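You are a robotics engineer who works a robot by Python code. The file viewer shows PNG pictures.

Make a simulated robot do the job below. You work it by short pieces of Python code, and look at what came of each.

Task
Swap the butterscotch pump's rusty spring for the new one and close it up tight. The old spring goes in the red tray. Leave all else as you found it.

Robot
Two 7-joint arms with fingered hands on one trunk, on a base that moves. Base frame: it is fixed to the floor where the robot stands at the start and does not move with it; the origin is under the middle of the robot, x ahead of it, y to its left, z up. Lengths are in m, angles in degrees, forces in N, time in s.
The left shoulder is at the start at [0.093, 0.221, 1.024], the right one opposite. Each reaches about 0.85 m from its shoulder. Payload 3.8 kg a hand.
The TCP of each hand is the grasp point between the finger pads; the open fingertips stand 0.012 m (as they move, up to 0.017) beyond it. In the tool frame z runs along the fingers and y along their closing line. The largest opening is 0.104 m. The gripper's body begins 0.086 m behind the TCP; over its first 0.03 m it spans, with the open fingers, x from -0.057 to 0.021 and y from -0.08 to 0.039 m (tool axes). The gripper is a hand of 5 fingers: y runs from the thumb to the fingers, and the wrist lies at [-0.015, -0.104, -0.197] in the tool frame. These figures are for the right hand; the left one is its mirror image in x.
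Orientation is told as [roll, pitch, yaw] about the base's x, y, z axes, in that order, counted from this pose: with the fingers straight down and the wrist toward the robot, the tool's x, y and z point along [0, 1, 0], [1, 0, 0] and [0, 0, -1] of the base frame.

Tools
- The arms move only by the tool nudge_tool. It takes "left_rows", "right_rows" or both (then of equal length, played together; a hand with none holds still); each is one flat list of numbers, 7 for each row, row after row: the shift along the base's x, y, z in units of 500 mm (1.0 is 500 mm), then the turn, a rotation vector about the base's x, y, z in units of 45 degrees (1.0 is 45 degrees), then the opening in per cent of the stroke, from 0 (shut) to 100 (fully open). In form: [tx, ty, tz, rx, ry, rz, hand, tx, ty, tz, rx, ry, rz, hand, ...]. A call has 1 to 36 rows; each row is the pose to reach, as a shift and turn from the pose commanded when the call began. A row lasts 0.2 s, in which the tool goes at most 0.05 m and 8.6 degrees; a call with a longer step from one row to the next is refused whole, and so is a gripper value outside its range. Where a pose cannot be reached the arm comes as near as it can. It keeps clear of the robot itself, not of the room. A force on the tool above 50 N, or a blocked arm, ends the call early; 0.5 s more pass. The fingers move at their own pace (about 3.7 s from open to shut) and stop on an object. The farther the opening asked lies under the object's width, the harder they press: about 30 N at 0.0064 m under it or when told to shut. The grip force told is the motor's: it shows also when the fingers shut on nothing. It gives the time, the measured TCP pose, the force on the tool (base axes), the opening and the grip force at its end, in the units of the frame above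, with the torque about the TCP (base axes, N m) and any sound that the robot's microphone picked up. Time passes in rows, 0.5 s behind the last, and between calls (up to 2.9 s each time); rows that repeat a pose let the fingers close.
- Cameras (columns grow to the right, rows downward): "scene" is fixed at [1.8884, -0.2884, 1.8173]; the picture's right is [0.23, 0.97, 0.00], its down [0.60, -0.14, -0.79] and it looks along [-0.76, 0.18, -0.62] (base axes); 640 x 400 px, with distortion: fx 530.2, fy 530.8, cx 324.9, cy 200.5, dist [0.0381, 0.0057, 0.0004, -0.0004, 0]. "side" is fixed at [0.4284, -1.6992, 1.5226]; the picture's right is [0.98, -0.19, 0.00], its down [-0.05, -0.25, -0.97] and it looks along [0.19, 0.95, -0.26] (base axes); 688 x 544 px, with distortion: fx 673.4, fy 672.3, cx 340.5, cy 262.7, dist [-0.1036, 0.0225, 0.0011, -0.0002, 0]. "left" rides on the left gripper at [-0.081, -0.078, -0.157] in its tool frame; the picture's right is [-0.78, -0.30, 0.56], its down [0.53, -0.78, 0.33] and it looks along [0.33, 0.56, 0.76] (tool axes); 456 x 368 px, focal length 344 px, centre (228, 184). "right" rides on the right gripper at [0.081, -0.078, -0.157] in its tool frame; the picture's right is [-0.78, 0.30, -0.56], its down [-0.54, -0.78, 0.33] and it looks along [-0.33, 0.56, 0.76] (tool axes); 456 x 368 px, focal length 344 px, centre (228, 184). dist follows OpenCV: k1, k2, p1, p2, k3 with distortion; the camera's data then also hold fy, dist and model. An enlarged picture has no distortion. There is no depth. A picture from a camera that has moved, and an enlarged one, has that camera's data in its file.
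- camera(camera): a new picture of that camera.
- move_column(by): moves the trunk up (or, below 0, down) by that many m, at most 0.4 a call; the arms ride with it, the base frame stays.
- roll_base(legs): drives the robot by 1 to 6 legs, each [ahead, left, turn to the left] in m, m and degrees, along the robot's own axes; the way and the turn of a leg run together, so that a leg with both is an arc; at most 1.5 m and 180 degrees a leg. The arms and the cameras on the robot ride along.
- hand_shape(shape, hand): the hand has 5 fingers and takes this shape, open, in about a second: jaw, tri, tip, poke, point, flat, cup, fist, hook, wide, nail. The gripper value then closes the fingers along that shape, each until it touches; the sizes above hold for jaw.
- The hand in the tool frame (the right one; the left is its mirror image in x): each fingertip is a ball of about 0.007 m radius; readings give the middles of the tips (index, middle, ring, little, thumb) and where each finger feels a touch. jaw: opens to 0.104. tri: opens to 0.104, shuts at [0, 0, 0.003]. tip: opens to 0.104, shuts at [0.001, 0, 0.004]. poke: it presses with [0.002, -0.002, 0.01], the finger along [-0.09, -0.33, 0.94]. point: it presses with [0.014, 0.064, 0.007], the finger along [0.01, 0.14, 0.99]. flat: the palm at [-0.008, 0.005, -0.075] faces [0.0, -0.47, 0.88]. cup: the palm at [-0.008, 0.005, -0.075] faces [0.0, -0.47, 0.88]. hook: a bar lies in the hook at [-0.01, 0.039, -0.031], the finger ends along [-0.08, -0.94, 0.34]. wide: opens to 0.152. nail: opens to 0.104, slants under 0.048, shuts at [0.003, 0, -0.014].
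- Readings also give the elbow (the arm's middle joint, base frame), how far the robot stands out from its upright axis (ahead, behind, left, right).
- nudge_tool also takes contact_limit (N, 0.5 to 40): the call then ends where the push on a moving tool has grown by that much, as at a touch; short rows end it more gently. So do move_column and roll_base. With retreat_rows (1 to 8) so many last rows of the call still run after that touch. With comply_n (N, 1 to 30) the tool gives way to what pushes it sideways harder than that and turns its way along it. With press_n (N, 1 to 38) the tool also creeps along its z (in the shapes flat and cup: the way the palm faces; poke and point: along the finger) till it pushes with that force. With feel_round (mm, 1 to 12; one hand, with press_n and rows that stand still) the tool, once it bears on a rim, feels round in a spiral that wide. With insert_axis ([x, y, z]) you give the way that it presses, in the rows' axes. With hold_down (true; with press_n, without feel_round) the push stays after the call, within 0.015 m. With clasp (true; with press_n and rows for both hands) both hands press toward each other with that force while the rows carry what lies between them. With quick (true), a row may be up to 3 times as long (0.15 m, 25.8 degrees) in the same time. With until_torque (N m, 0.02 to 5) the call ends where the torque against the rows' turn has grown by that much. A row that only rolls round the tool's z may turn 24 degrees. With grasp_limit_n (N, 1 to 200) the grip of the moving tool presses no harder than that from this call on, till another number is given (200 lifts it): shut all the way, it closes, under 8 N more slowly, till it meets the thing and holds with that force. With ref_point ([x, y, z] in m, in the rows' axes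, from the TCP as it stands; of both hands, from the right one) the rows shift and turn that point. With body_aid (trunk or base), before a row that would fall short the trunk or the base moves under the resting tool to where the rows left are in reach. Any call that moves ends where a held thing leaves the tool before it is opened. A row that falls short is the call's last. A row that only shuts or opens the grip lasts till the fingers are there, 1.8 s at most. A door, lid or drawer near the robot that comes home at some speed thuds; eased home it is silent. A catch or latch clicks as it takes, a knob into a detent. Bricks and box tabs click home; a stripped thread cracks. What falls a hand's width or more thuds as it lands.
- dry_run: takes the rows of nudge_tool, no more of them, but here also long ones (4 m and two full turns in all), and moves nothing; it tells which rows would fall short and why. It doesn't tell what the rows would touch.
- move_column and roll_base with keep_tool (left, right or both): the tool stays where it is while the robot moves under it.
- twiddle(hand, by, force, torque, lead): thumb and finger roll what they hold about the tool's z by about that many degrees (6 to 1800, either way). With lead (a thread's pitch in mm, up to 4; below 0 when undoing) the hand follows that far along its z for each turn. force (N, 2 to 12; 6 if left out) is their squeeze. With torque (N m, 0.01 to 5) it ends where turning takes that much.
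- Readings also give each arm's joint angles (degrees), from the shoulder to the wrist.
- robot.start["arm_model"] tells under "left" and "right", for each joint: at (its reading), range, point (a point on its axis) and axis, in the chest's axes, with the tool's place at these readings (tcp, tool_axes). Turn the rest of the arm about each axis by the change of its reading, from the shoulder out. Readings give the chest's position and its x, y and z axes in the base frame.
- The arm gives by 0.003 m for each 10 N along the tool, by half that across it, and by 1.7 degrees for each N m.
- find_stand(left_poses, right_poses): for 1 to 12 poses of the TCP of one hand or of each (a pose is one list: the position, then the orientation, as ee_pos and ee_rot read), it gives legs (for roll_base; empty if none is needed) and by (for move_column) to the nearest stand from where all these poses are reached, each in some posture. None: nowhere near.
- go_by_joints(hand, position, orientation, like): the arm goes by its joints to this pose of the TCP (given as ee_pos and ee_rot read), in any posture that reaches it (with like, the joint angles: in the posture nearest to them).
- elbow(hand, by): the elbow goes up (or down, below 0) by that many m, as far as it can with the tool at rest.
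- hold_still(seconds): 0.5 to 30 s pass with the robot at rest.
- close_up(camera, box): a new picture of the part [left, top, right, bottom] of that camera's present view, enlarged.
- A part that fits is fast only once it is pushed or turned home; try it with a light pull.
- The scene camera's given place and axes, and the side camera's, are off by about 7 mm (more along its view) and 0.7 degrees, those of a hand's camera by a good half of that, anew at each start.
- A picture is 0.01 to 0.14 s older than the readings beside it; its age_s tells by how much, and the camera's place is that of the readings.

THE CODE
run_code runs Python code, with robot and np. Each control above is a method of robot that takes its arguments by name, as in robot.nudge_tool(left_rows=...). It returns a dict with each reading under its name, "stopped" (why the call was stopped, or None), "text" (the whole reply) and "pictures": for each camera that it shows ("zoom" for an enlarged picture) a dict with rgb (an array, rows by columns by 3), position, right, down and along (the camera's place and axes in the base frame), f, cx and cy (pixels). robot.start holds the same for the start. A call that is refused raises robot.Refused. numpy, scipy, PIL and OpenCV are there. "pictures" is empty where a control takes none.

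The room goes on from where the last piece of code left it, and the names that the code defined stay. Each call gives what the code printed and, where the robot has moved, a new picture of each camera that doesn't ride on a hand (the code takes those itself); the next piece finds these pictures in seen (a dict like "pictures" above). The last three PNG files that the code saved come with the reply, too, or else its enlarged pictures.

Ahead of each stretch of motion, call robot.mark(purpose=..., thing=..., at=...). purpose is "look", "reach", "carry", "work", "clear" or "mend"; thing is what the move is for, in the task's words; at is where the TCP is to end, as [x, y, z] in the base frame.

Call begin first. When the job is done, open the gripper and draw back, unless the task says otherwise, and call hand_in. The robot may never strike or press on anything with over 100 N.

Request:
begin()

```text
The code runs in /workdir/runs/start0.
time: 0.0
left_ee_pos: [0.5487, 0.1002, 1.1824]
left_ee_rot: [0.0, 0.0, 0.1]
left_contact_force: [-0.1, -0.1, 0.0]
left_wrist_torque: [-0.01, -0.01, -0.02]
left_grip_width: 0.1038
left_finger_force: 0.1
left_shape: jaw
left_fingertips: [[-0.006, 0.0578, 0.0031], [0.0116, 0.0595, 0.004], [0.0274, 0.0597, -0.0006], [0.0436, 0.0567, -0.0193], [-0.0001, -0.0585, 0.002]]
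left_joint angles: [128.4, 24.3, -54.5, 81.0, 69.6, -115.2, 47.6]
left_elbow: [0.3439, 0.3231, 1.1439]
right_ee_pos: [0.3997, -0.2943, 1.2238]
right_ee_rot: [0.0, 0.0, -0.1]
right_contact_force: [0.2, 1.3, -0.2]
right_wrist_torque: [-0.01, 0.02, 0.0]
right_grip_width: 0.1037
right_finger_force: 0.0
right_shape: jaw
right_fingertips: [[0.0066, 0.0582, 0.0025], [-0.0108, 0.0589, 0.0042], [-0.0279, 0.0586, 0.0005], [-0.0433, 0.0571, -0.019], [-0.0004, -0.059, 0.0028]]
right_joint angles: [27.0, 125.8, 41.4, 97.4, -57.6, 94.0, -150.7]
right_elbow: [0.0838, -0.4478, 1.2151]
trunk travel left (down, up): [-0.119, 0.338]
robot x, y, heading: [0.001, -0.0006, -0.0]
stands out: [0.625, 0.316, 0.399, 0.525]
chest position: [0.0549, 0.0004, 1.0359]
chest axes: [[0.9561, 0.0, -0.2929], [0.0, 1.0, 0.0], [0.2929, 0.0, 0.9561]]
at 0 s; pictures: scene, side
```

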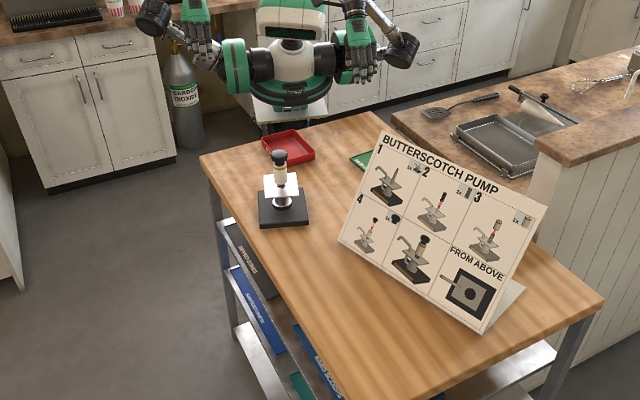

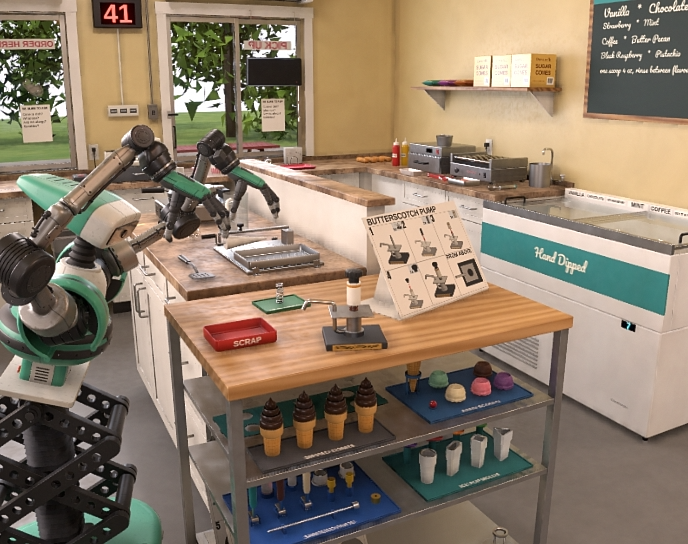

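```python
from PIL import Image
import os
def save(p,name):
    Image.fromarray(np.asarray(p['rgb']).astype(np.uint8)).save(name)
def zoom(cam,box,name):
    r=robot.close_up(camera=cam,box=box)
    p=r['pictures']['zoom']; save(p,name); return p
z1=zoom('scene',[330,120,560,340],'z1.png')
z2=zoom('scene',[240,135,330,235],'z2.png')
z3=zoom('side',[290,255,400,360],'z3.png')
for z in (z1,z2,z3): print({k:(v if k!='rgb' else v.shape) for k,v in z.items()})
print(robot.start.keys())
print(robot.start['arm_model'])
```

```text
{'position': array([ 1.8884, -0.2884,  1.8173]), 'right': array([0.2336, 0.9723, 0.    ]), 'down': array([ 0.6003, -0.1442, -0.7866]), 'along': array([-0.7649,  0.1838, -0.6174]), 'f': 959.3, 'cx': 104.1, 'cy': 145.3, 'age_s': 0.086, 'rgb': (397, 640, 3)}
{'position': array([ 1.8884, -0.2884,  1.8173]), 'right': array([0.2336, 0.9723, 0.    ]), 'down': array([ 0.6003, -0.1442, -0.7866]), 'along': array([-0.7649,  0.1838, -0.6174]), 'f': 2106.7, 'cx': 478.3, 'cy': 259.7, 'age_s': 0.086, 'rgb': (397, 640, 3)}
{'position': array([ 0.4284, -1.6992,  1.5226]), 'right': array([ 0.9811, -0.1937,  0.    ]), 'down': array([-0.0498, -0.252 , -0.9664]), 'along': array([ 0.1872,  0.9481, -0.2569]), 'f': 3457.7, 'cx': 320.6, 'cy': 39.8, 'age_s': 0.051, 'rgb': (541, 688, 3)}
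dict_keys(['stopped', 'text', 'time', 'left_ee_pos', 'left_ee_rot', 'left_contact_force', 'left_wrist_torque', 'left_grip_width', 'left_finger_force', 'left_shape', 'left_fingertips', 'left_joint angles', 'left_elbow', 'right_ee_pos', 'right_ee_rot', 'right_contact_force', 'right_wrist_torque', 'right_grip_width', 'right_finger_force', 'right_shape', 'right_fingertips', 'right_joint angles', 'right_elbow', 'trunk travel left (down, up)', 'robot x, y, heading', 'stands out', 'chest position', 'chest axes', 'pictures', 'arm_model'])
{'left': {'at': [128.41, 24.3, -54.5, 81.03, 69.61, -115.17, 47.64], 'range': [[-66.0, 170.0], [-23.0, 147.0], [-147.0, 147.0], [2.0, 144.0], [-164.0, 164.0], [-115.0, 115.0], [-172.0, 172.0]], 'point': [[0.0396, 0.1521, 0.0002], [0.0396, 0.2212, 0.0002], [0.1022, 0.2572, 0.0498], [0.2452, 0.3194, 0.1852], [0.268, 0.2646, 0.2767], [0.2712, 0.1155, 0.4425], [0.3157, 0.1155, 0.4102]], 'axis': [[0.0, -1.0, 0.0], [-0.6215, 0.0, 0.7834], [-0.7141, -0.4115, -0.5664], [0.6931, -0.5293, -0.4893], [-0.014, 0.6687, -0.7434], [-0.4341, -0.6738, -0.5979], [-0.8093, 0.0001, 0.5874]], 'slides': [False, False, False, False, False, False, False], 'tcp': [0.4288, 0.1005, 0.2845], 'tool_axes': [[0.0001, 1.0, -0.0001], [0.9562, 0.0, 0.2928], [0.2928, -0.0001, -0.9562]]}, 'right': {'at': [27.02, 125.83, 41.42, 97.36, -57.6, 94.01, -150.66], 'range': [[-66.0, 170.0], [-23.0, 147.0], [-147.0, 147.0], [2.0, 144.0], [-164.0, 164.0], [-115.0, 115.0], [-172.0, 172.0]], 'point': [[0.0396, -0.152, 0.0002], [0.0396, -0.221, 0.0002], [0.0163, -0.2921, 0.0459], [-0.0255, -0.4463, 0.1767], [0.016, -0.4174, 0.2733], [0.1174, -0.3086, 0.4394], [0.1619, -0.3086, 0.4071]], 'axis': [[0.0, -1.0, 0.0], [-0.8907, 0.0, -0.4546], [-0.2661, -0.8107, 0.5215], [-0.8656, 0.439, 0.2408], [0.4548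, 0.488, 0.745], [-0.2869, 0.8722, -0.3962], [0.8092, -0.0007, -0.5875]], 'slides': [False, False, False, False, False, False, False], 'tcp': [0.275, -0.2937, 0.2814], 'tool_axes': [[0.0011, 1.0, 0.0003], [0.9562, -0.0011, 0.2927], [0.2928, 0.0, -0.9562]]}}
at 0 s; pictures: z1.png, z2.png, z3.png
```

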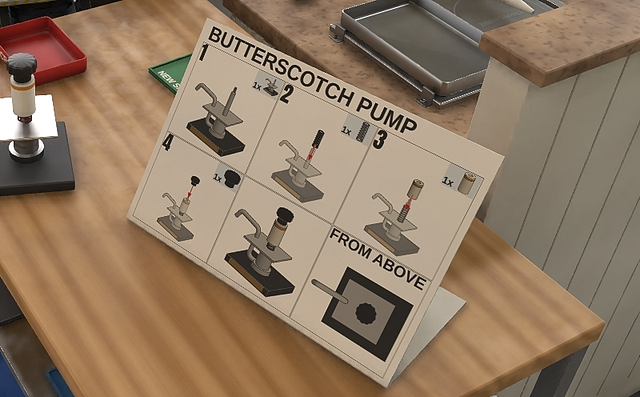

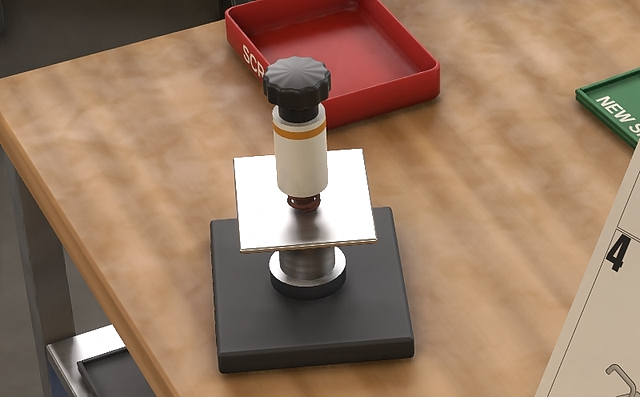

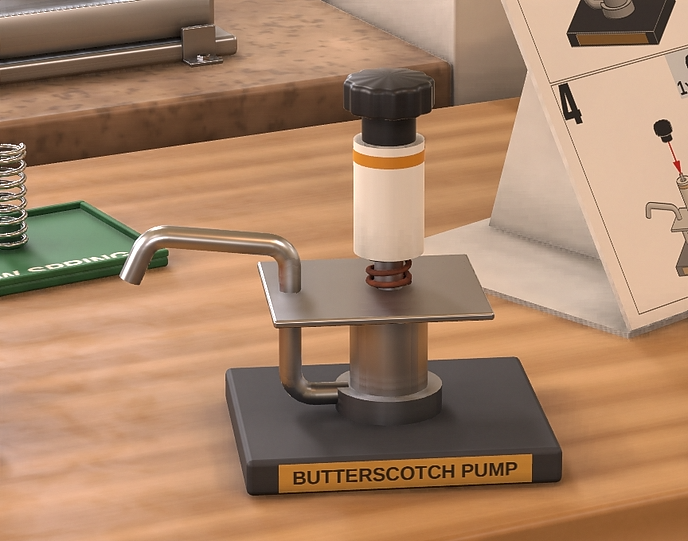

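```python
z1=zoom('scene',[365,140,465,230],'z1.png')
z2=zoom('scene',[440,185,540,275],'z2.png')
z3=zoom('scene',[340,195,450,290],'z3.png')
```

```text
at 0 s; pictures: z1.png, z2.png, z3.png
```

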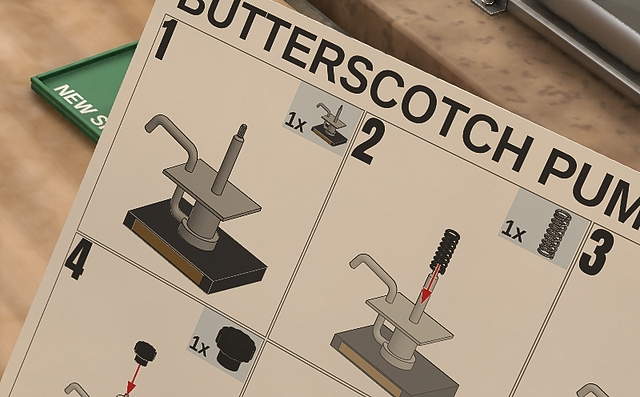

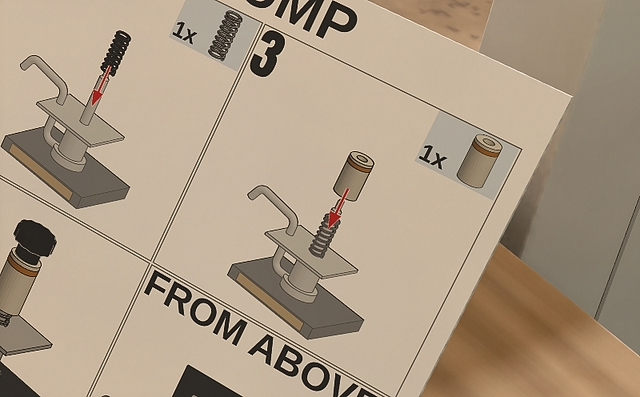

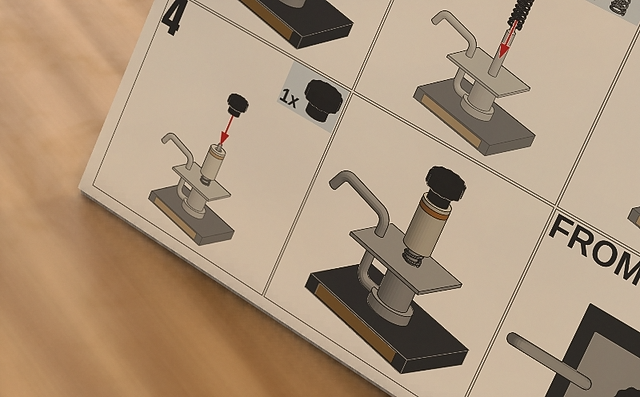

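```python
z1=zoom('side',[360,195,495,325],'z4.png')
z2=zoom('side',[240,265,330,335],'z5.png')
z3=zoom('side',[160,260,420,410],'z6.png')
```

```text
at 0 s; pictures: z4.png, z5.png, z6.png
```

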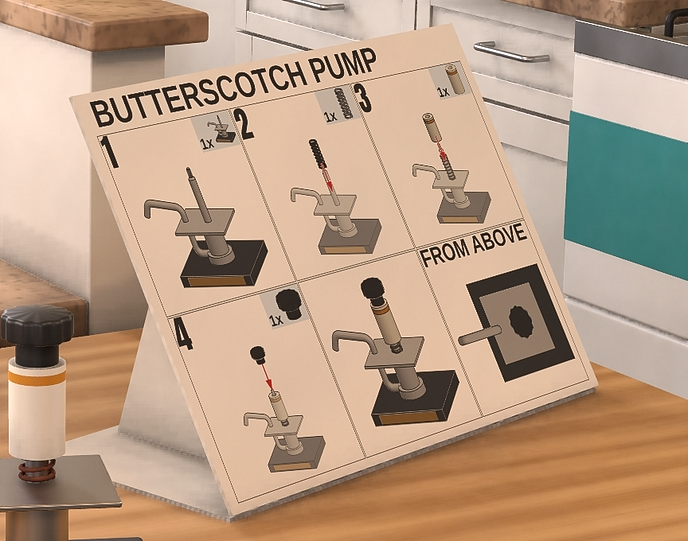

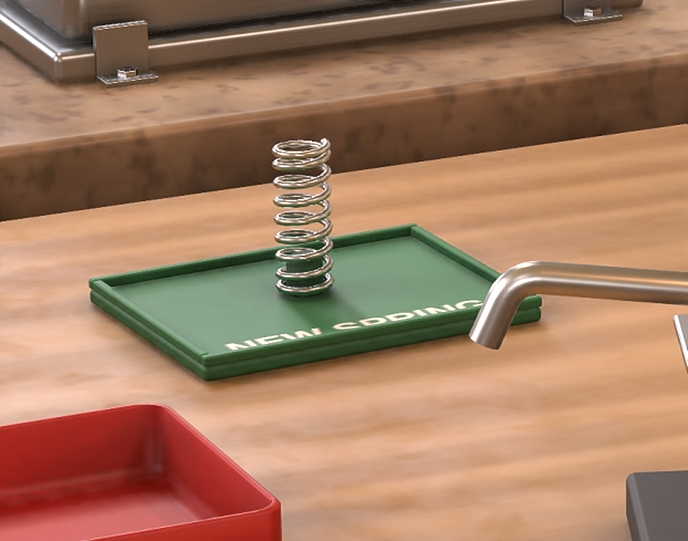

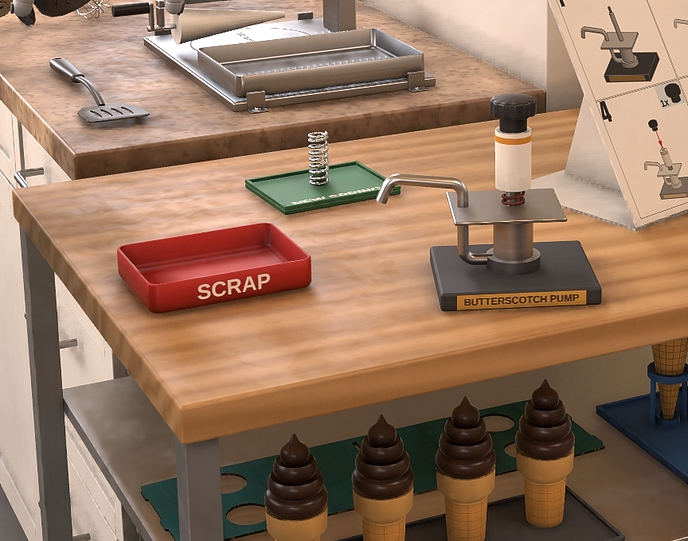

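```python
def ray(p,u,v):
    d=np.array(p['along'])+np.array(p['right'])*(u-p['cx'])/p['f']+np.array(p['down'])*(v-p['cy'])/p.get('fy',p['f'])
    return np.array(p['position']),d/np.linalg.norm(d)
def tri(*rs):
    A=np.zeros((3,3));b=np.zeros(3)
    for o,d in rs:
        M=np.eye(3)-np.outer(d,d);A+=M;b+=M@o
    x=np.linalg.solve(A,b)
    return x,[float(np.linalg.norm(np.cross(x-o,d))) for o,d in rs]
def proj(p,x):
    d=np.array(x)-p['position']
    z=d@p['along']
    return np.array([p['cx']+p['f']*(d@p['right'])/z,p['cy']+p.get('fy',p['f'])*(d@p['down'])/z])
def onz(p,u,v,z):
    o,d=ray(p,u,v); return o+d*(z-o[2])/d[2]
def big(p,box,k,name):
    im=Image.fromarray(np.asarray(p['rgb']).astype(np.uint8)).crop(box)
    im.resize((im.width*k,im.height*k),Image.BICUBIC).save(name)
sc=zoom('scene',[240,135,330,235],'z2.png')
sd=zoom('side',[290,255,400,360],'z3.png')
for n,a,b in [('knobtop',(297,71),(389,78)),
  ('plate far-x,-y',(240,249),(495,316)),
  ('plate +x,+y',(377,239),(463,254)),
  ('plate -x,-y',(234,157),(274,323)),
  ('plate -x,+y',(362,149),(258,262)),
  ('base +x,-y top',(219,356),(561,452)),
  ('base +x,-y bot',(220,373),(562,480)),
  ('base +x,+y top',(413,340),(518,357)),
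  ('base -x,-y top',(211,220),(247,466)),
  ('base -x,+y top',(392,208),(227,368)),
  ]:
    print(n,tri(ray(sc,*a),ray(sd,*b)))
print(robot.start['pictures'].keys(), {k:(v if k!='rgb' else v.shape) for k,v in robot.start['pictures']['side'].items()})
r=robot.camera(camera='right'); pr=r['pictures']['right']; save(pr,'r.png')
r=robot.camera(camera='left'); pl=r['pictures']['left']; save(pl,'l.png')
print({k:(v if k!='rgb' else v.shape) for k,v in pr.items()})
```

```text
knobtop (array([ 0.76790765, -0.13841084,  1.08242058]), [0.00376795686512515, 0.0037679568651248])
plate far-x,-y (array([ 0.8080635 , -0.18876161,  0.9773918 ]), [0.004925253120893223, 0.004925253120893119])
plate +x,+y (array([ 0.81510698, -0.09924655,  0.97707149]), [0.0029901682419973363, 0.0029901682419973944])
plate -x,-y (array([ 0.70377202, -0.17725823,  0.97684997]), [0.00457044412316588, 0.004570444123165669])
plate -x,+y (array([ 0.71263023, -0.0892631 ,  0.97660069]), [0.003334925022899504, 0.003334925022899506])
base +x,-y top (array([ 0.83573057, -0.21114338,  0.91441598]), [0.004466702263996821, 0.0044667022639967285])
base +x,-y bot (array([ 0.83632476, -0.21166392,  0.9003014 ]), [0.004457406441788963, 0.004457406441789138])
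base +x,+y top (array([ 0.84813392, -0.08368385,  0.91462117]), [0.003219858587150822, 0.0032198585871508556])
base -x,-y top (array([ 0.68691106, -0.19596178,  0.91336845]), [0.004817475835055275, 0.004817475835055457])
base -x,+y top (array([ 0.70036018, -0.06722103,  0.91330177]), [0.0031375219161253872, 0.0031375219161255356])
dict_keys(['scene', 'right', 'left', 'side']) {'position': array([ 0.4284, -1.6992,  1.5226]), 'right': array([ 0.9811, -0.1937,  0.    ]), 'down': array([-0.0498, -0.252 , -0.9664]), 'along': array([ 0.1872,  0.9481, -0.2569]), 'f': 673.4, 'cx': 340.5, 'cy': 262.7, 'fy': 672.3, 'dist': array([-0.1036,  0.0225,  0.0011, -0.0002,  0.    ]), 'model': 'radial', 'age_s': 0.051, 'rgb': (544, 688, 3)}
{'position': array([ 0.3239, -0.2116,  1.3815]), 'right': array([ 0.295 , -0.7768,  0.5565]), 'down': array([-0.7774, -0.5337, -0.333 ]), 'along': array([ 0.5557, -0.3343, -0.7612]), 'f': 344.1, 'cx': 228.0, 'cy': 184.0, 'age_s': 0.05, 'rgb': (368, 456, 3)}
at 0 s; pictures: z3.png, r.png, l.png
```

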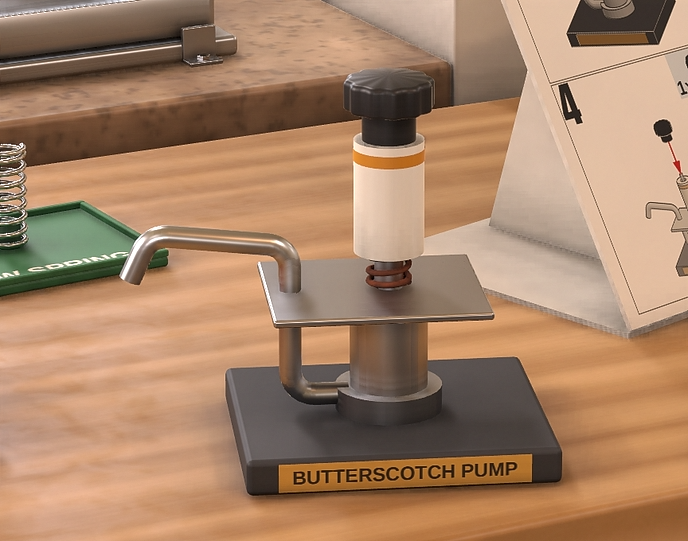

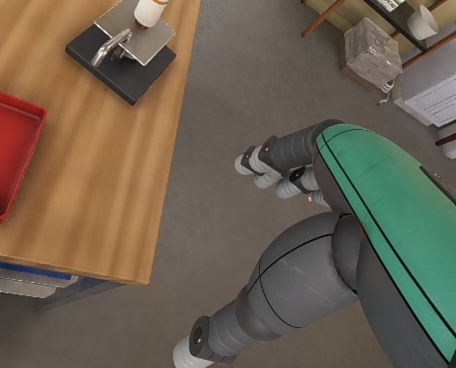

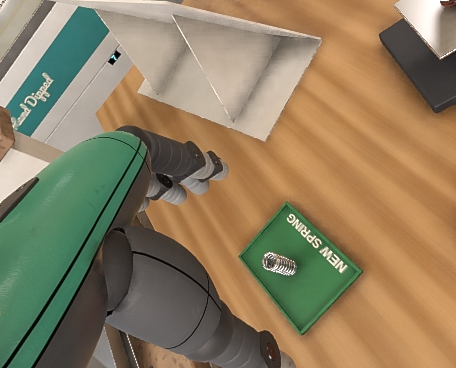

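```python
r0=zoom('right',[50,0,190,112],'r0.png')
l0=zoom('left',[225,195,385,340],'l0.png')
l1=zoom('left',[340,0,456,120],'l1.png')
for z in (r0,l0,l1): print({k:(v if k!='rgb' else v.shape) for k,v in z.items()})
```

```text
{'position': array([ 0.3239, -0.2116,  1.3815]), 'right': array([ 0.295 , -0.7768,  0.5565]), 'down': array([-0.7774, -0.5337, -0.333 ]), 'along': array([ 0.5557, -0.3343, -0.7612]), 'f': 1120.9, 'cx': 579.8, 'cy': 599.3, 'age_s': 0.05, 'rgb': (368, 456, 3)}
{'position': array([0.4706, 0.0182, 1.3396]), 'right': array([-0.2958, -0.7767, -0.556 ]), 'down': array([-0.7766,  0.5345, -0.3334]), 'along': array([ 0.5563,  0.3332, -0.7613]), 'f': 873.4, 'cx': 32.6, 'cy': -27.9, 'age_s': 0.025, 'rgb': (368, 456, 3)}
{'position': array([0.4706, 0.0182, 1.3396]), 'right': array([-0.2958, -0.7767, -0.556 ]), 'down': array([-0.7766,  0.5345, -0.3334]), 'along': array([ 0.5563,  0.3332, -0.7613]), 'f': 1055.4, 'cx': -243.2, 'cy': 564.3, 'age_s': 0.025, 'rgb': (368, 456, 3)}
at 0 s; pictures: r0.png, l0.png, l1.png
```

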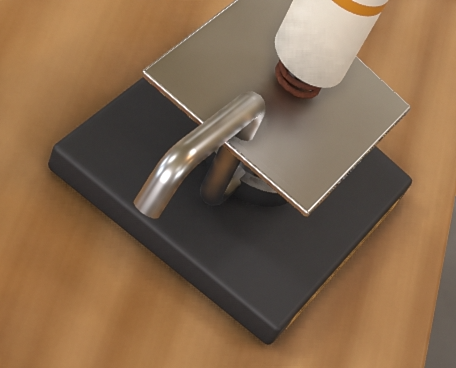

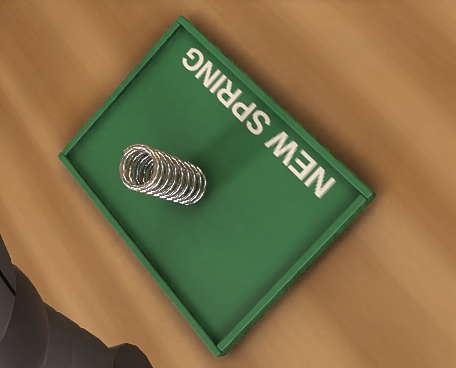

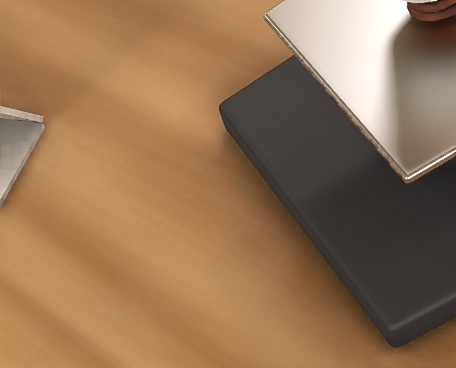

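```python
sc1=zoom('scene',[190,100,400,200],'a.png')
sd1=zoom('side',[240,265,330,335],'b.png')
sd2=zoom('side',[150,280,310,410],'c.png')
for z in (sc1,sd1,sd2): print({k:(v if k!='rgb' else v.shape) for k,v in z.items()})
```

```text
{'position': array([ 1.8884, -0.2884,  1.8173]), 'right': array([0.2336, 0.9723, 0.    ]), 'down': array([ 0.6003, -0.1442, -0.7866]), 'along': array([-0.7649,  0.1838, -0.6174]), 'f': 1619.0, 'cx': 410.6, 'cy': 352.1, 'age_s': 0.086, 'rgb': (397, 640, 3)}
{'position': array([ 0.4284, -1.6992,  1.5226]), 'right': array([ 0.9811, -0.1937,  0.    ]), 'down': array([-0.0498, -0.252 , -0.9664]), 'along': array([ 0.1872,  0.9481, -0.2569]), 'f': 5127.0, 'cx': 767.6, 'cy': -14.6, 'age_s': 0.051, 'rgb': (541, 688, 3)}
{'position': array([ 0.4284, -1.6992,  1.5226]), 'right': array([ 0.9811, -0.1937,  0.    ]), 'down': array([-0.0498, -0.252 , -0.9664]), 'along': array([ 0.1872,  0.9481, -0.2569]), 'f': 2762.9, 'cx': 802.3, 'cy': -71.3, 'age_s': 0.051, 'rgb': (541, 688, 3)}
at 0 s; pictures: a.png, b.png, c.png
```

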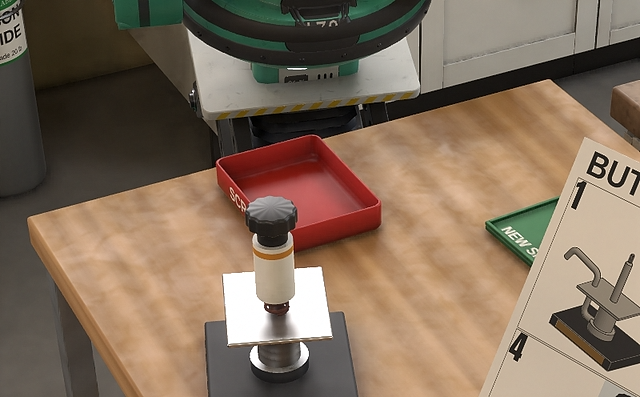

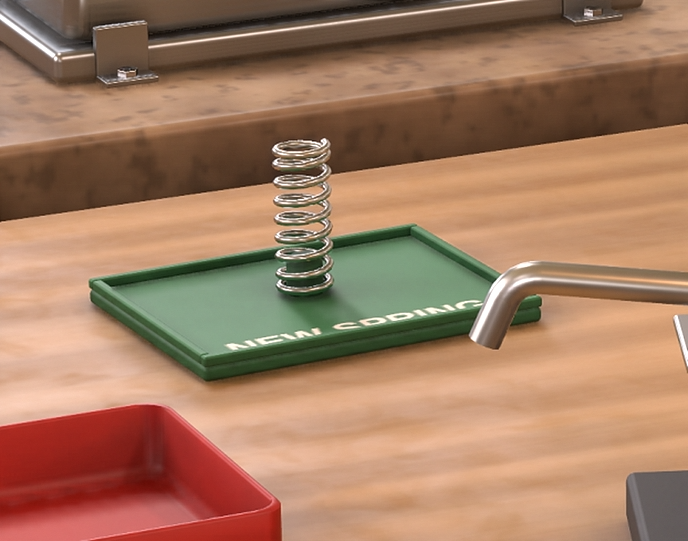

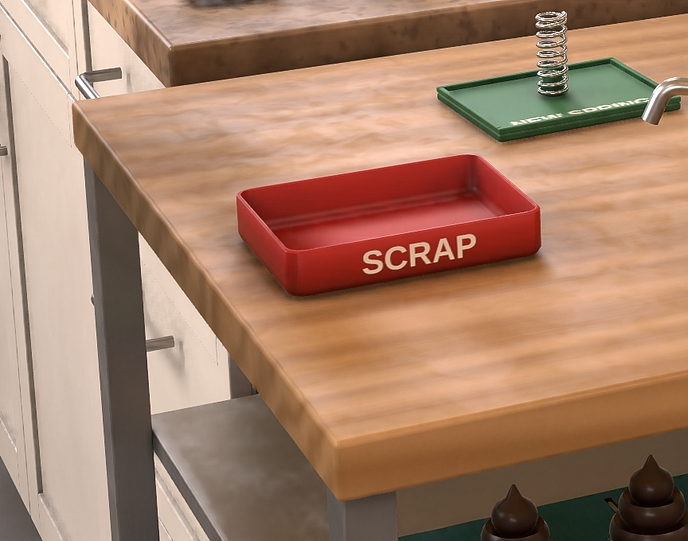

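```python
from scipy.optimize import least_squares
from scipy.spatial.transform import Rotation as Rot
np.set_printoptions(precision=4,suppress=True,linewidth=160)
CAMS=['scene','side','left','right']
corr={c:np.zeros(6) for c in CAMS}
def fix(p,c,cv=None):
    cv=corr[c] if cv is None else cv
    R=np.array([p['right'],p['down'],p['along']]).T
    R2=R@Rot.from_rotvec(cv[3:]).as_matrix()
    q=dict(p); q['position']=np.array(p['position'])+R@cv[:3]
    q['right'],q['down'],q['along']=R2.T
    return q
obs=[]  # (name,cam,pic,u,v,sigma)
def add(n,c,p,u,v,s=1.5): obs.append((n,c,{k:x for k,x in p.items() if k!='rgb'},u,v,s))
for n,a,b in [('knobtop',(297,71),(389,78)),
  ('p+-',(240,249),(495,316)),('p++',(377,239),(463,254)),('p--',(234,157),(274,323)),('p-+',(362,149),(258,262))]:
    add(n,'scene',sc,*a); add(n,'side',sd,*b)
for n,a,b in [('b+-',(219,356),(561,452)),('b++',(413,340),(518,357)),('b--',(211,220),(247,466)),('b-+',(392,208),(227,368))]:
    add(n,'scene',sc,*a,2.5); add(n,'side',sd,*b,2.5)
add('p-+','right',r0,143,72);add('p--','right',r0,306,212);add('p+-','right',r0,410,107)
add('b-+','right',r0,54,147,3);add('b--','right',r0,275,329,3);add('b+-','right',r0,412,180,3)
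add('p++','left',l1,265,14);add('p-+','left',l1,406,178);add('b++','left',l1,221,105,3);add('b-+','left',l1,392,332,3)
add('g--','left',l0,373,194);add('g+-','left',l0,181,16);add('g++','left',l0,59,155);add('g-+','left',l0,219,356)
add('g--','side',sd1,206,358,3);add('g++','side',sd1,413,225,3);add('g-+','side',sd1,90,281,3);add('g--','scene',sc1,486,222)
add('stop','left',l0,141,168,2);add('stop','side',sd1,301,148,3)
add('t--','scene',sc1,28,217,2);add('t--','side',sd2,337,443,3);add('t--','right',pr,150,283,1.5)
add('t-+','scene',sc1,549,80,2);add('t-+','side',sd2,73,102,3)
add('spout','side',sd,129,282,2);add('spout','right',r0,148,211,3)
known={}
def ba(verbose=True):
    names=sorted({o[0] for o in obs if o[0] not in known})
    x0=[corr[c] for c in CAMS]
    for n in names:
        x0.append(tri(*[ray(fix(o[2],o[1]),o[3],o[4]) for o in obs if o[0]==n])[0])
    x0=np.concatenate(x0)
    sig=np.concatenate([[.005,.005,.009,.008,.008,.008]]*2+[[.0028,.0028,.004,.0045,.0045,.0045]]*2)
    def f(x):
        cv={c:x[6*i:6*i+6] for i,c in enumerate(CAMS)}
        P={n:x[24+3*i:27+3*i] for i,n in enumerate(names)}; P.update(known)
        r=[(proj(fix(p,c,cv[c]),P[n])-[u,v])/s for n,c,p,u,v,s in obs]
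        return np.concatenate(r+[x[:24]/sig])
    s=least_squares(f,x0,loss='soft_l1',f_scale=2)
    for i,c in enumerate(CAMS): corr[c]=s.x[6*i:6*i+6]
    P={n:s.x[24+3*i:27+3*i] for i,n in enumerate(names)}
    cov=np.sqrt(np.diag(np.linalg.inv(s.jac.T@s.jac)))
    if verbose:
        for c in CAMS: print(c,corr[c])
        for i,n in enumerate(names): print(n,P[n],cov[24+3*i:27+3*i])
        r=f(s.x)
        for i,o in enumerate(obs):
            if np.abs(r[2*i:2*i+2]).max()>1.5: print('res',o[0],o[1],r[2*i:2*i+2]*o[5])
    return P
P=ba()
a=zoom('side',[130,120,300,250],'a.png')
b=zoom('scene',[165,0,245,85],'b.png')
c=zoom('scene',[325,15,405,100],'c.png')
```

```text
Traceback (most recent call last):
  File "code7", line 53, in <module>
    P=ba()
  File "code7", line 34, in ba
    x0.append(tri(*[ray(fix(o[2],o[1]),o[3],o[4]) for o in obs if o[0]==n])[0])
              ~~~^^^^^^^^^^^^^^^^^^^^^^^^^^^^^^^^^^^^^^^^^^^^^^^^^^^^^^^^^^
  File "code4", line 8, in tri
    x=np.linalg.solve(A,b)
numpy.linalg.LinAlgError: Singular matrix
at 0 s; pictures: none, as the robot has not moved
```

```python
obs[:]=[o for o in obs if o[0]!='g+-']
P=ba()
a=zoom('side',[170,150,300,250],'a.png')
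b=zoom('scene',[165,10,245,85],'b.png')
c=zoom('scene',[325,25,405,100],'c.png')
R0=np.array([[0,1,0],[1,0,0],[0,0,-1.]]).T
def Rtool(rot): return Rot.from_euler('xyz',rot,degrees=True).as_matrix()@R0
def tips(s,h): return np.array(s[h+'_ee_pos'])+np.array(s[h+'_fingertips'])@Rtool(s[h+'_ee_rot']).T
from PIL import ImageDraw
def draw(p,pts,name,k=1,rad=3):
    im=Image.fromarray(np.asarray(p['rgb']).astype(np.uint8))
    if k!=1: im=im.resize((im.width*k,im.height*k),Image.BICUBIC)
    d=ImageDraw.Draw(im)
    for x in pts:
        u,v=proj(p,x)*k; d.ellipse([u-rad,v-rad,u+rad,v+rad],outline=(255,0,0))
    im.save(name)
T=np.vstack([tips(robot.start,'left'),tips(robot.start,'right')])
draw(fix(a,'side'),T,'a.png');draw(fix(b,'scene'),T,'b.png');draw(fix(c,'scene'),T,'c.png')
```

```text
scene [-0.0019  0.0013  0.0013 -0.0007 -0.0087 -0.0104]
side [ 0.0007 -0.0029  0.0019 -0.0005  0.0008 -0.0008]
left [-0.0008 -0.0014  0.0041  0.0015 -0.0029  0.0007]
right [-0.0005  0.0022 -0.0031 -0.0015 -0.0008  0.0001]
b++ [ 0.8486 -0.097   0.9185] [0.0034 0.0028 0.0038]
b+- [ 0.8372 -0.2233  0.9179] [0.0033 0.0028 0.0036]
b-+ [ 0.7015 -0.0831  0.9179] [0.0031 0.0027 0.0039]
b-- [ 0.6896 -0.2091  0.9171] [0.0031 0.0028 0.0037]
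g++ [0.6694 0.2333 0.91  ] [0.0035 0.004  0.0049]
g-+ [0.5386 0.1884 0.9092] [0.0032 0.0037 0.005 ]
g-- [0.5735 0.0874 0.9097] [0.0031 0.0029 0.0044]
knobtop [ 0.7689 -0.1526  1.0852] [0.003  0.0026 0.0033]
p++ [ 0.8162 -0.1131  0.9812] [0.0032 0.0026 0.0035]
p+- [ 0.8095 -0.2015  0.9803] [0.0031 0.0026 0.0034]
p-+ [ 0.7145 -0.1039  0.9804] [0.003  0.0025 0.0035]
p-- [ 0.7059 -0.1912  0.9803] [0.0029 0.0025 0.0034]
spout [ 0.6448 -0.143   0.9883] [0.0029 0.0027 0.0036]
stop [0.6183 0.1678 0.9637] [0.0032 0.0035 0.0046]
t-+ [0.2836 0.241  0.8978] [0.004  0.0048 0.0055]
t-- [ 0.4492 -0.3637  0.9002] [0.0029 0.0031 0.004 ]
at 0 s; pictures: a.png, b.png, c.png
```

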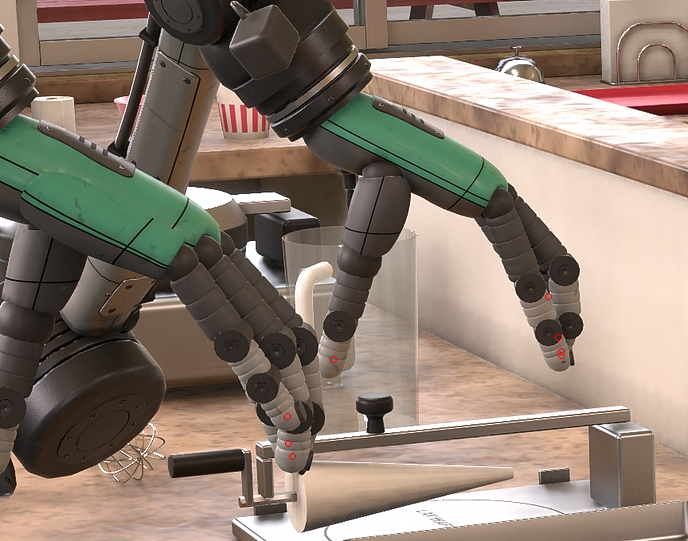

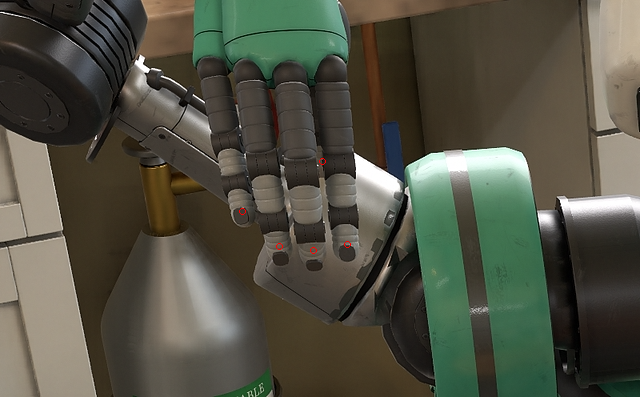

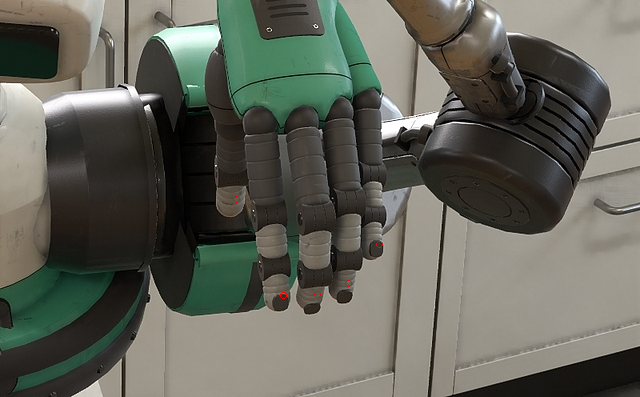

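```python
TL=tips(robot.start,'left');TR=tips(robot.start,'right')
known.update({'Lth':TL[4],'Lin':TL[0],'Lmi':TL[1],'Rin':TR[0],'Rmi':TR[1],'Rri':TR[2]})
add('Lth','side',a,333,363,3);add('Lin','side',a,557,357,3);add('Rmi','side',a,291,457,3)
add('Lth','scene',c,230,202,3);add('Lin','scene',c,277,296,3);add('Lmi','scene',c,310,299,3)
add('Rin','scene',b,343,246,3);add('Rmi','scene',b,312,253,3);add('Rri','scene',b,277,248,3)
add('r--','scene',sc1,217,160,3);add('r--','side',sd2,289,250,4)
add('r-+','scene',sc1,316,135,3);add('r-+','side',sd2,238,192,4)
add('r++','scene',sc1,381,206,3);add('r++','side',sd2,474,154,4)
P=ba()
print('r+-',onz(fix(sd2,'side'),539,208,P['r++'][2]))
S=robot.start
def rel(h,pos,rot,s=None):
    s=S if s is None else s
    d=(np.array(pos)-s[h+'_ee_pos'])/0.5
    rv=(Rot.from_euler('xyz',rot,degrees=True)*Rot.from_euler('xyz',s[h+'_ee_rot'],degrees=True).inv()).as_rotvec(degrees=True)/45
    return [float(x) for x in list(d)+list(rv)]
K=P['knobtop']
for yaw in (-60,-40,-20,0,20,40,60,80,100):
    r=robot.dry_run(right_rows=rel('right',[K[0],K[1],1.075],[0,0,yaw])+[100])
    print(yaw,r['text'])
print(robot.find_stand(right_poses=[[K[0],K[1],1.075,0,0,y] for y in (-30,0,30,60,90)])['text'])
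print(robot.find_stand(right_poses=[[K[0],K[1],1.15,0,0,0],[K[0],K[1],1.0,0,0,0],[0.618,0.168,0.95,0,0,30]])['text'])
```

```text
scene [-0.001   0.002  -0.0055 -0.0008 -0.0073 -0.0106]
side [ 0.0003 -0.002   0.001   0.0005  0.0016 -0.0005]
left [-0.0025 -0.0012  0.0049  0.0015 -0.005   0.0015]
right [-0.001   0.0013 -0.0042 -0.0005 -0.0017  0.0005]
b++ [ 0.8503 -0.0947  0.9182] [0.0018 0.0015 0.0017]
b+- [ 0.8388 -0.2213  0.9176] [0.0018 0.0016 0.0017]
b-+ [ 0.7029 -0.0806  0.9177] [0.0015 0.0013 0.0015]
b-- [ 0.6908 -0.2071  0.9168] [0.0016 0.0015 0.0016]
g++ [0.6709 0.2362 0.9101] [0.0018 0.0027 0.0021]
g-+ [0.5399 0.1912 0.9093] [0.0016 0.0024 0.0021]
g-- [0.5748 0.0901 0.9097] [0.0014 0.0016 0.0015]
knobtop [ 0.7702 -0.1506  1.0854] [0.0013 0.0013 0.0012]
p++ [ 0.8177 -0.1108  0.9811] [0.0015 0.0012 0.0014]
p+- [ 0.811  -0.1995  0.9802] [0.0015 0.0013 0.0014]
p-+ [ 0.7158 -0.1016  0.9803] [0.0013 0.0011 0.0012]
p-- [ 0.7072 -0.1893  0.9803] [0.0013 0.0012 0.0012]
r++ [ 0.5503 -0.0121  0.9289] [0.0027 0.0032 0.0026]
r-+ [ 0.4012 -0.052   0.9289] [0.0026 0.0034 0.0026]
r-- [ 0.4305 -0.1621  0.9306] [0.0025 0.0032 0.0025]
spout [ 0.6459 -0.1409  0.9882] [0.0015 0.0016 0.0014]
stop [0.6196 0.1704 0.9639] [0.0016 0.0023 0.0019]
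t-+ [0.2843 0.245  0.8979] [0.0026 0.0032 0.0025]
t-- [ 0.4498 -0.3621  0.9   ] [0.0018 0.0019 0.0018]
r+- [ 0.5808 -0.1162  0.9289]
-60 right hand would fall short: row 1 (row 1: joint 2 at its end (1 is at the shoulder); short by 0.182 m and 25.0 degrees; no clear posture reaches the last pose from here; it does with the base 0.2 m ahead and 0.0 to the left; with body_aid the robot looks for a place from which the rows are in reach)
right fingertips at the last pose, as now bent (base frame): [[0.805, -0.197, 1.073], [0.791, -0.207, 1.072], [0.776, -0.215, 1.076], [0.762, -0.221, 1.095], [0.742, -0.099, 1.074]]
-40 right hand would fall short: row 1 (row 1: joint 2 at its end (1 is at the shoulder); short by 0.161 m and 15.0 degrees; no clear posture reaches the last pose from here; it does with the base 0.1 m ahead and 0.0 to the left; it does with the tool turned by [23.0, -19.0, 0.0] degrees about the base axes; with body_aid the robot looks for a place from which the rows are in reach)
right fingertips at the last pose, as now bent (base frame): [[0.819, -0.183, 1.073], [0.809, -0.196, 1.072], [0.798, -0.209, 1.076], [0.787, -0.22, 1.095], [0.726, -0.112, 1.074]]
-20 right hand would fall short: row 1 (row 1: joint 2 at its end (1 is at the shoulder); short by 0.138 m and 6.0 degrees; no clear posture reaches the last pose from here; it does with the base 0.1 m ahead and 0.0 to the left; it does with the tool turned by [6.0, -14.0, 0.0] degrees about the base axes; with body_aid the robot looks for a place from which the rows are in reach)
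right fingertips at the last pose, as now bent (base frame): [[0.828, -0.164, 1.073], [0.823, -0.181, 1.072], [0.817, -0.197, 1.076], [0.81, -0.21, 1.095], [0.716, -0.13, 1.074]]
0 right hand would fall short: row 1 (row 1: joint 2 at its end (1 is at the shoulder); short by 0.118 m and 0.0 degrees; no clear posture reaches the last pose from here; it does with the base 0.1 m ahead and 0.0 to the left; it does with the tool turned by [0.0, -15.0, 0.0] degrees about the base axes; with body_aid the robot looks for a place from which the rows are in reach)
right fingertips at the last pose, as now bent (base frame): [[0.829, -0.144, 1.073], [0.83, -0.161, 1.072], [0.83, -0.178, 1.076], [0.828, -0.193, 1.095], [0.712, -0.15, 1.074]]
20 right hand would fall short: row 1 (row 1: joint 2 at its end (1 is at the shoulder); short by 0.11 m and 5.0 degrees; no clear posture reaches the last pose from here; it does with the base 0.1 m ahead and 0.0 to the left; it does with the tool turned by [10.0, -28.0, 0.0] degrees about the base axes; with body_aid the robot looks for a place from which the rows are in reach)
right fingertips at the last pose, as now bent (base frame): [[0.824, -0.125, 1.073], [0.83, -0.14, 1.072], [0.836, -0.156, 1.076], [0.839, -0.171, 1.095], [0.716, -0.17, 1.074]]
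40 right hand would fall short: row 1 (row 1: joint 7 at its end (1 is at the shoulder); short by 0.154 m and 15.0 degrees; no clear posture reaches the last pose from here; it does with the base 0.1 m ahead and 0.0 to the left; it does with the tool turned by [19.0, -23.0, 0.0] degrees about the base axes; with body_aid the robot looks for a place from which the rows are in reach)
right fingertips at the last pose, as now bent (base frame): [[0.812, -0.108, 1.073], [0.823, -0.121, 1.072], [0.834, -0.134, 1.076], [0.842, -0.146, 1.095], [0.726, -0.188, 1.074]]
60 right hand would fall short: row 1 (row 1: joint 7 at its end (1 is at the shoulder); short by 0.223 m and 32.0 degrees; no clear posture reaches the last pose from here; it does with the base 0.2 m ahead and 0.0 to the left; with body_aid the robot looks for a place from which the rows are in reach)
right fingertips at the last pose, as now bent (base frame): [[0.795, -0.097, 1.073], [0.81, -0.104, 1.072], [0.825, -0.113, 1.076], [0.837, -0.122, 1.095], [0.742, -0.201, 1.074]]
80 right hand would fall short: row 1 (row 1: joint 7 at its end (1 is at the shoulder); short by 0.261 m and 49.0 degrees; no clear posture reaches the last pose from here; it does with the base 0.2 m ahead and 0.0 to the left; with body_aid the robot looks for a place from which the rows are in reach)
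right fingertips at the last pose, as now bent (base frame): [[0.775, -0.092, 1.073], [0.792, -0.094, 1.072], [0.809, -0.097, 1.076], [0.823, -0.101, 1.095], [0.761, -0.208, 1.074]]
100 right hand would fall short: row 1 (row 1: joint 7 at its end (1 is at the shoulder); short by 0.291 m and 69.0 degrees; no clear posture reaches the last pose from here; it does with the base 0.2 m ahead and 0.0 to the left; with body_aid the robot looks for a place from which the rows are in reach)
right fingertips at the last pose, as now bent (base frame): [[0.755, -0.094, 1.073], [0.772, -0.09, 1.072], [0.788, -0.087, 1.076], [0.803, -0.086, 1.095], [0.781, -0.208, 1.074]]
legs: [[0.15, -0.225, 0.0], [0.0, 0.0, 30.0]]
by: 0.0
legs: [[0.075, 0.0, 0.0], [0.0, 0.0, 30.0]]
by: 0.1
at 0 s; pictures: scene, side
```

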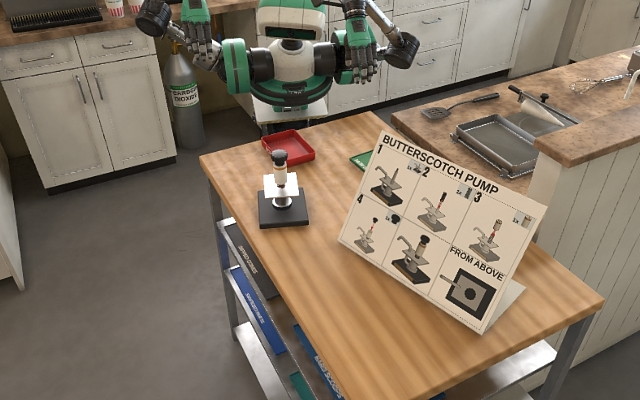

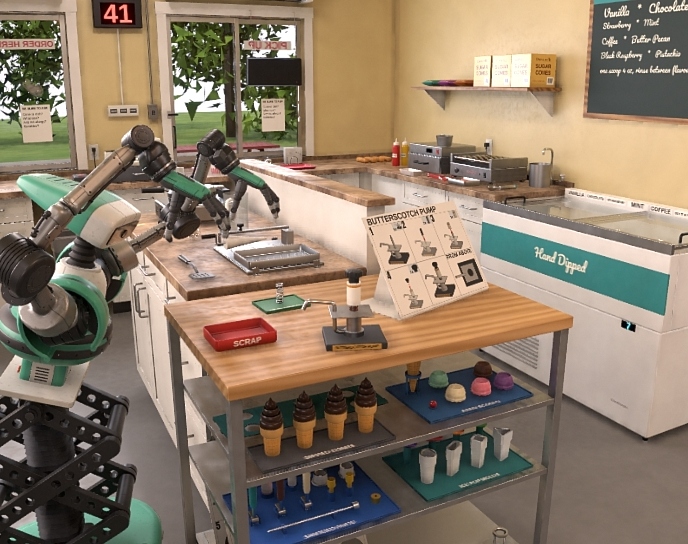

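```python
AM=robot.start['arm_model']
def rotm(a,t):
    K=np.array([[0,-a[2],a[1]],[a[2],0,-a[0]],[-a[1],a[0],0]]);return np.eye(3)+np.sin(t)*K+(1-np.cos(t))*K@K
AX={h:np.array(AM[h]['axis'])/np.linalg.norm(AM[h]['axis'],axis=1)[:,None] for h in AM}
PT={h:np.array(AM[h]['point']) for h in AM}
def fk(h,q,full=False):
    m=AM[h];R=np.eye(3);t=np.zeros(3);ps=[];ax=[]
    for i in range(7):
        p=R@PT[h][i]+t;a=R@AX[h][i];ps.append(p);ax.append(a)
        Ri=rotm(a,np.radians(q[i]-m['at'][i]));R=Ri@R;t=Ri@(t-p)+p
    x=R@np.array(m['tcp'])+t;Rt=R@np.array(m['tool_axes']).T
    return (x,Rt,np.array(ps),np.array(ax)) if full else (x,Rt)
LO=np.array(AM['left']['range'])[:,0];HI=np.array(AM['left']['range'])[:,1]
def ik(h,x,R,q0,it=60,mid=0.05):
    q=np.array(q0,float)
    for k in range(it):
        xx,RR,ps,ax=fk(h,q,True)
        e=np.concatenate([x-xx,0.3*Rot.from_matrix(R@RR.T).as_rotvec()])
        J=np.vstack([np.cross(ax,xx-ps).T,0.3*ax.T])
        u=(q-(LO+HI)/2)/((HI-LO)/2)
        W=np.ones(7)
        for _ in range(2):
            Jw=J*W;Ji=Jw.T@np.linalg.inv(Jw@Jw.T+1e-4*np.eye(6))
            dq=Ji@e+(W*((np.eye(7)-Ji@Jw)@(-mid*W*u**5)) if k<it-10 else 0)
            bad=((q<=LO+1)&(dq<0))|((q>=HI-1)&(dq>0))
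            if not bad.any():break
            W[bad]=0
        dq=np.degrees(dq);dq*=min(1,20/max(np.abs(dq).max(),1e-9))
        q=np.clip(q+dq,LO+1,HI-1)
        if np.linalg.norm(e)<2e-4 and np.abs(dq).max()<0.1:break
    return q,np.linalg.norm(e)
for h in ('left','right'):
    x,R,ps,ax=fk(h,np.zeros(7),True);print(h,x,R,ps,ax,sep='\n')
    C=np.array(S['chest axes']).T
    print(C@fk(h,S[h+'_joint angles'])[0]+S['chest position'],S[h+'_ee_pos'])
a=zoom('side',[0,330,270,544],'a.png')
b=zoom('scene',[0,0,330,330],'b.png')
print(onz(fix(pr,'right'),385,100,0),onz(fix(pr,'right'),300,37,0),onz(fix(pr,'right'),393,103,0),onz(fix(pr,'right'),425,125,0),onz(fix(pr,'right'),437,143,0))
s0=robot.start['pictures']['scene'];s1=robot.start['pictures']['side']
for uv in [(177,163),(48,196),(190,148),(25,290),(15,215)]: print(uv,onz(fix(s0,'scene'),*uv,0))
for uv in [(138,92),(265,140),(321,38)]: print('placard',onz(fix(pl,'left'),*uv,0.9))
print(tri(ray(fix(s0,'scene'),382,130),ray(fix(s1,'side'),362,219)),tri(ray(fix(s0,'scene'),547,206),ray(fix(s1,'side'),452,201)))
```

```text
left
[ 0.0044  0.2063 -0.8402]
[[-0.0001  0.7988 -0.6017]
 [ 1.      0.0002  0.    ]
 [ 0.0001 -0.6017 -0.7988]]
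[[ 0.0396  0.1521  0.0002]
 [ 0.0396  0.2212  0.0002]
 [ 0.0396  0.2211 -0.0874]
 [ 0.0692  0.2212 -0.2918]
 [ 0.0397  0.2212 -0.3968]
 [ 0.0396  0.2212 -0.6198]
 [ 0.0397  0.2212 -0.6748]]
[[ 0.     -1.      0.    ]
 [ 1.      0.      0.0003]
 [-0.0002  0.      1.    ]
 [ 0.     -1.      0.    ]
 [-0.0002 -0.0001  1.    ]
 [ 0.0001 -1.     -0.0001]
 [-0.0003 -0.0001  1.    ]]
[0.5483 0.1011 1.1822] [0.5487, 0.1002, 1.1824]
right
[ 0.0047 -0.2061 -0.8401]
[[-0.0001  0.7989 -0.6014]
 [ 1.      0.0001 -0.0001]
 [-0.0001 -0.6014 -0.799 ]]
[[ 0.0396 -0.152   0.0002]
 [ 0.0396 -0.221   0.0002]
 [ 0.0397 -0.221  -0.0875]
 [ 0.0693 -0.221  -0.2918]
 [ 0.0398 -0.221  -0.3968]
 [ 0.0399 -0.221  -0.6197]
 [ 0.0399 -0.221  -0.6747]]
[[ 0.     -1.      0.    ]
 [-1.      0.     -0.0003]
 [ 0.0004 -0.0001 -1.    ]
 [ 0.0001 -1.      0.0001]
 [ 0.0004 -0.     -1.    ]
 [ 0.     -1.      0.0001]
 [ 0.0005 -0.0001 -1.    ]]
[ 0.4003 -0.2933  1.224 ] [0.3997, -0.2943, 1.2238]
[ 3.1648 -2.0146  0.    ] [ 2.9255 -0.9465  0.    ] [ 3.2331 -2.133   0.    ] [ 3.3817 -2.6635  0.    ] [ 3.2881 -2.8733  0.    ]
(177, 163) [-0.9166 -0.568   0.    ]
(48, 196) [-0.7372 -1.2739  0.    ]
(190, 148) [-1.0715 -0.4864  0.    ]
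(25, 290) [-0.0151 -1.2514  0.    ]
(15, 215) [-0.5987 -1.416  -0.    ]
placard [1.1816 0.3525 0.9   ]
placard [0.8285 0.1252 0.9   ]
placard [ 0.9357 -0.0362  0.9   ]
(array([0.8454, 0.0909, 1.1638]), [0.001047125687426031, 0.001047125687426499]) (array([1.1941, 0.3215, 1.1639]), [0.00016010102427943198, 0.00016010102427947898])
at 0 s; pictures: a.png, b.png
```

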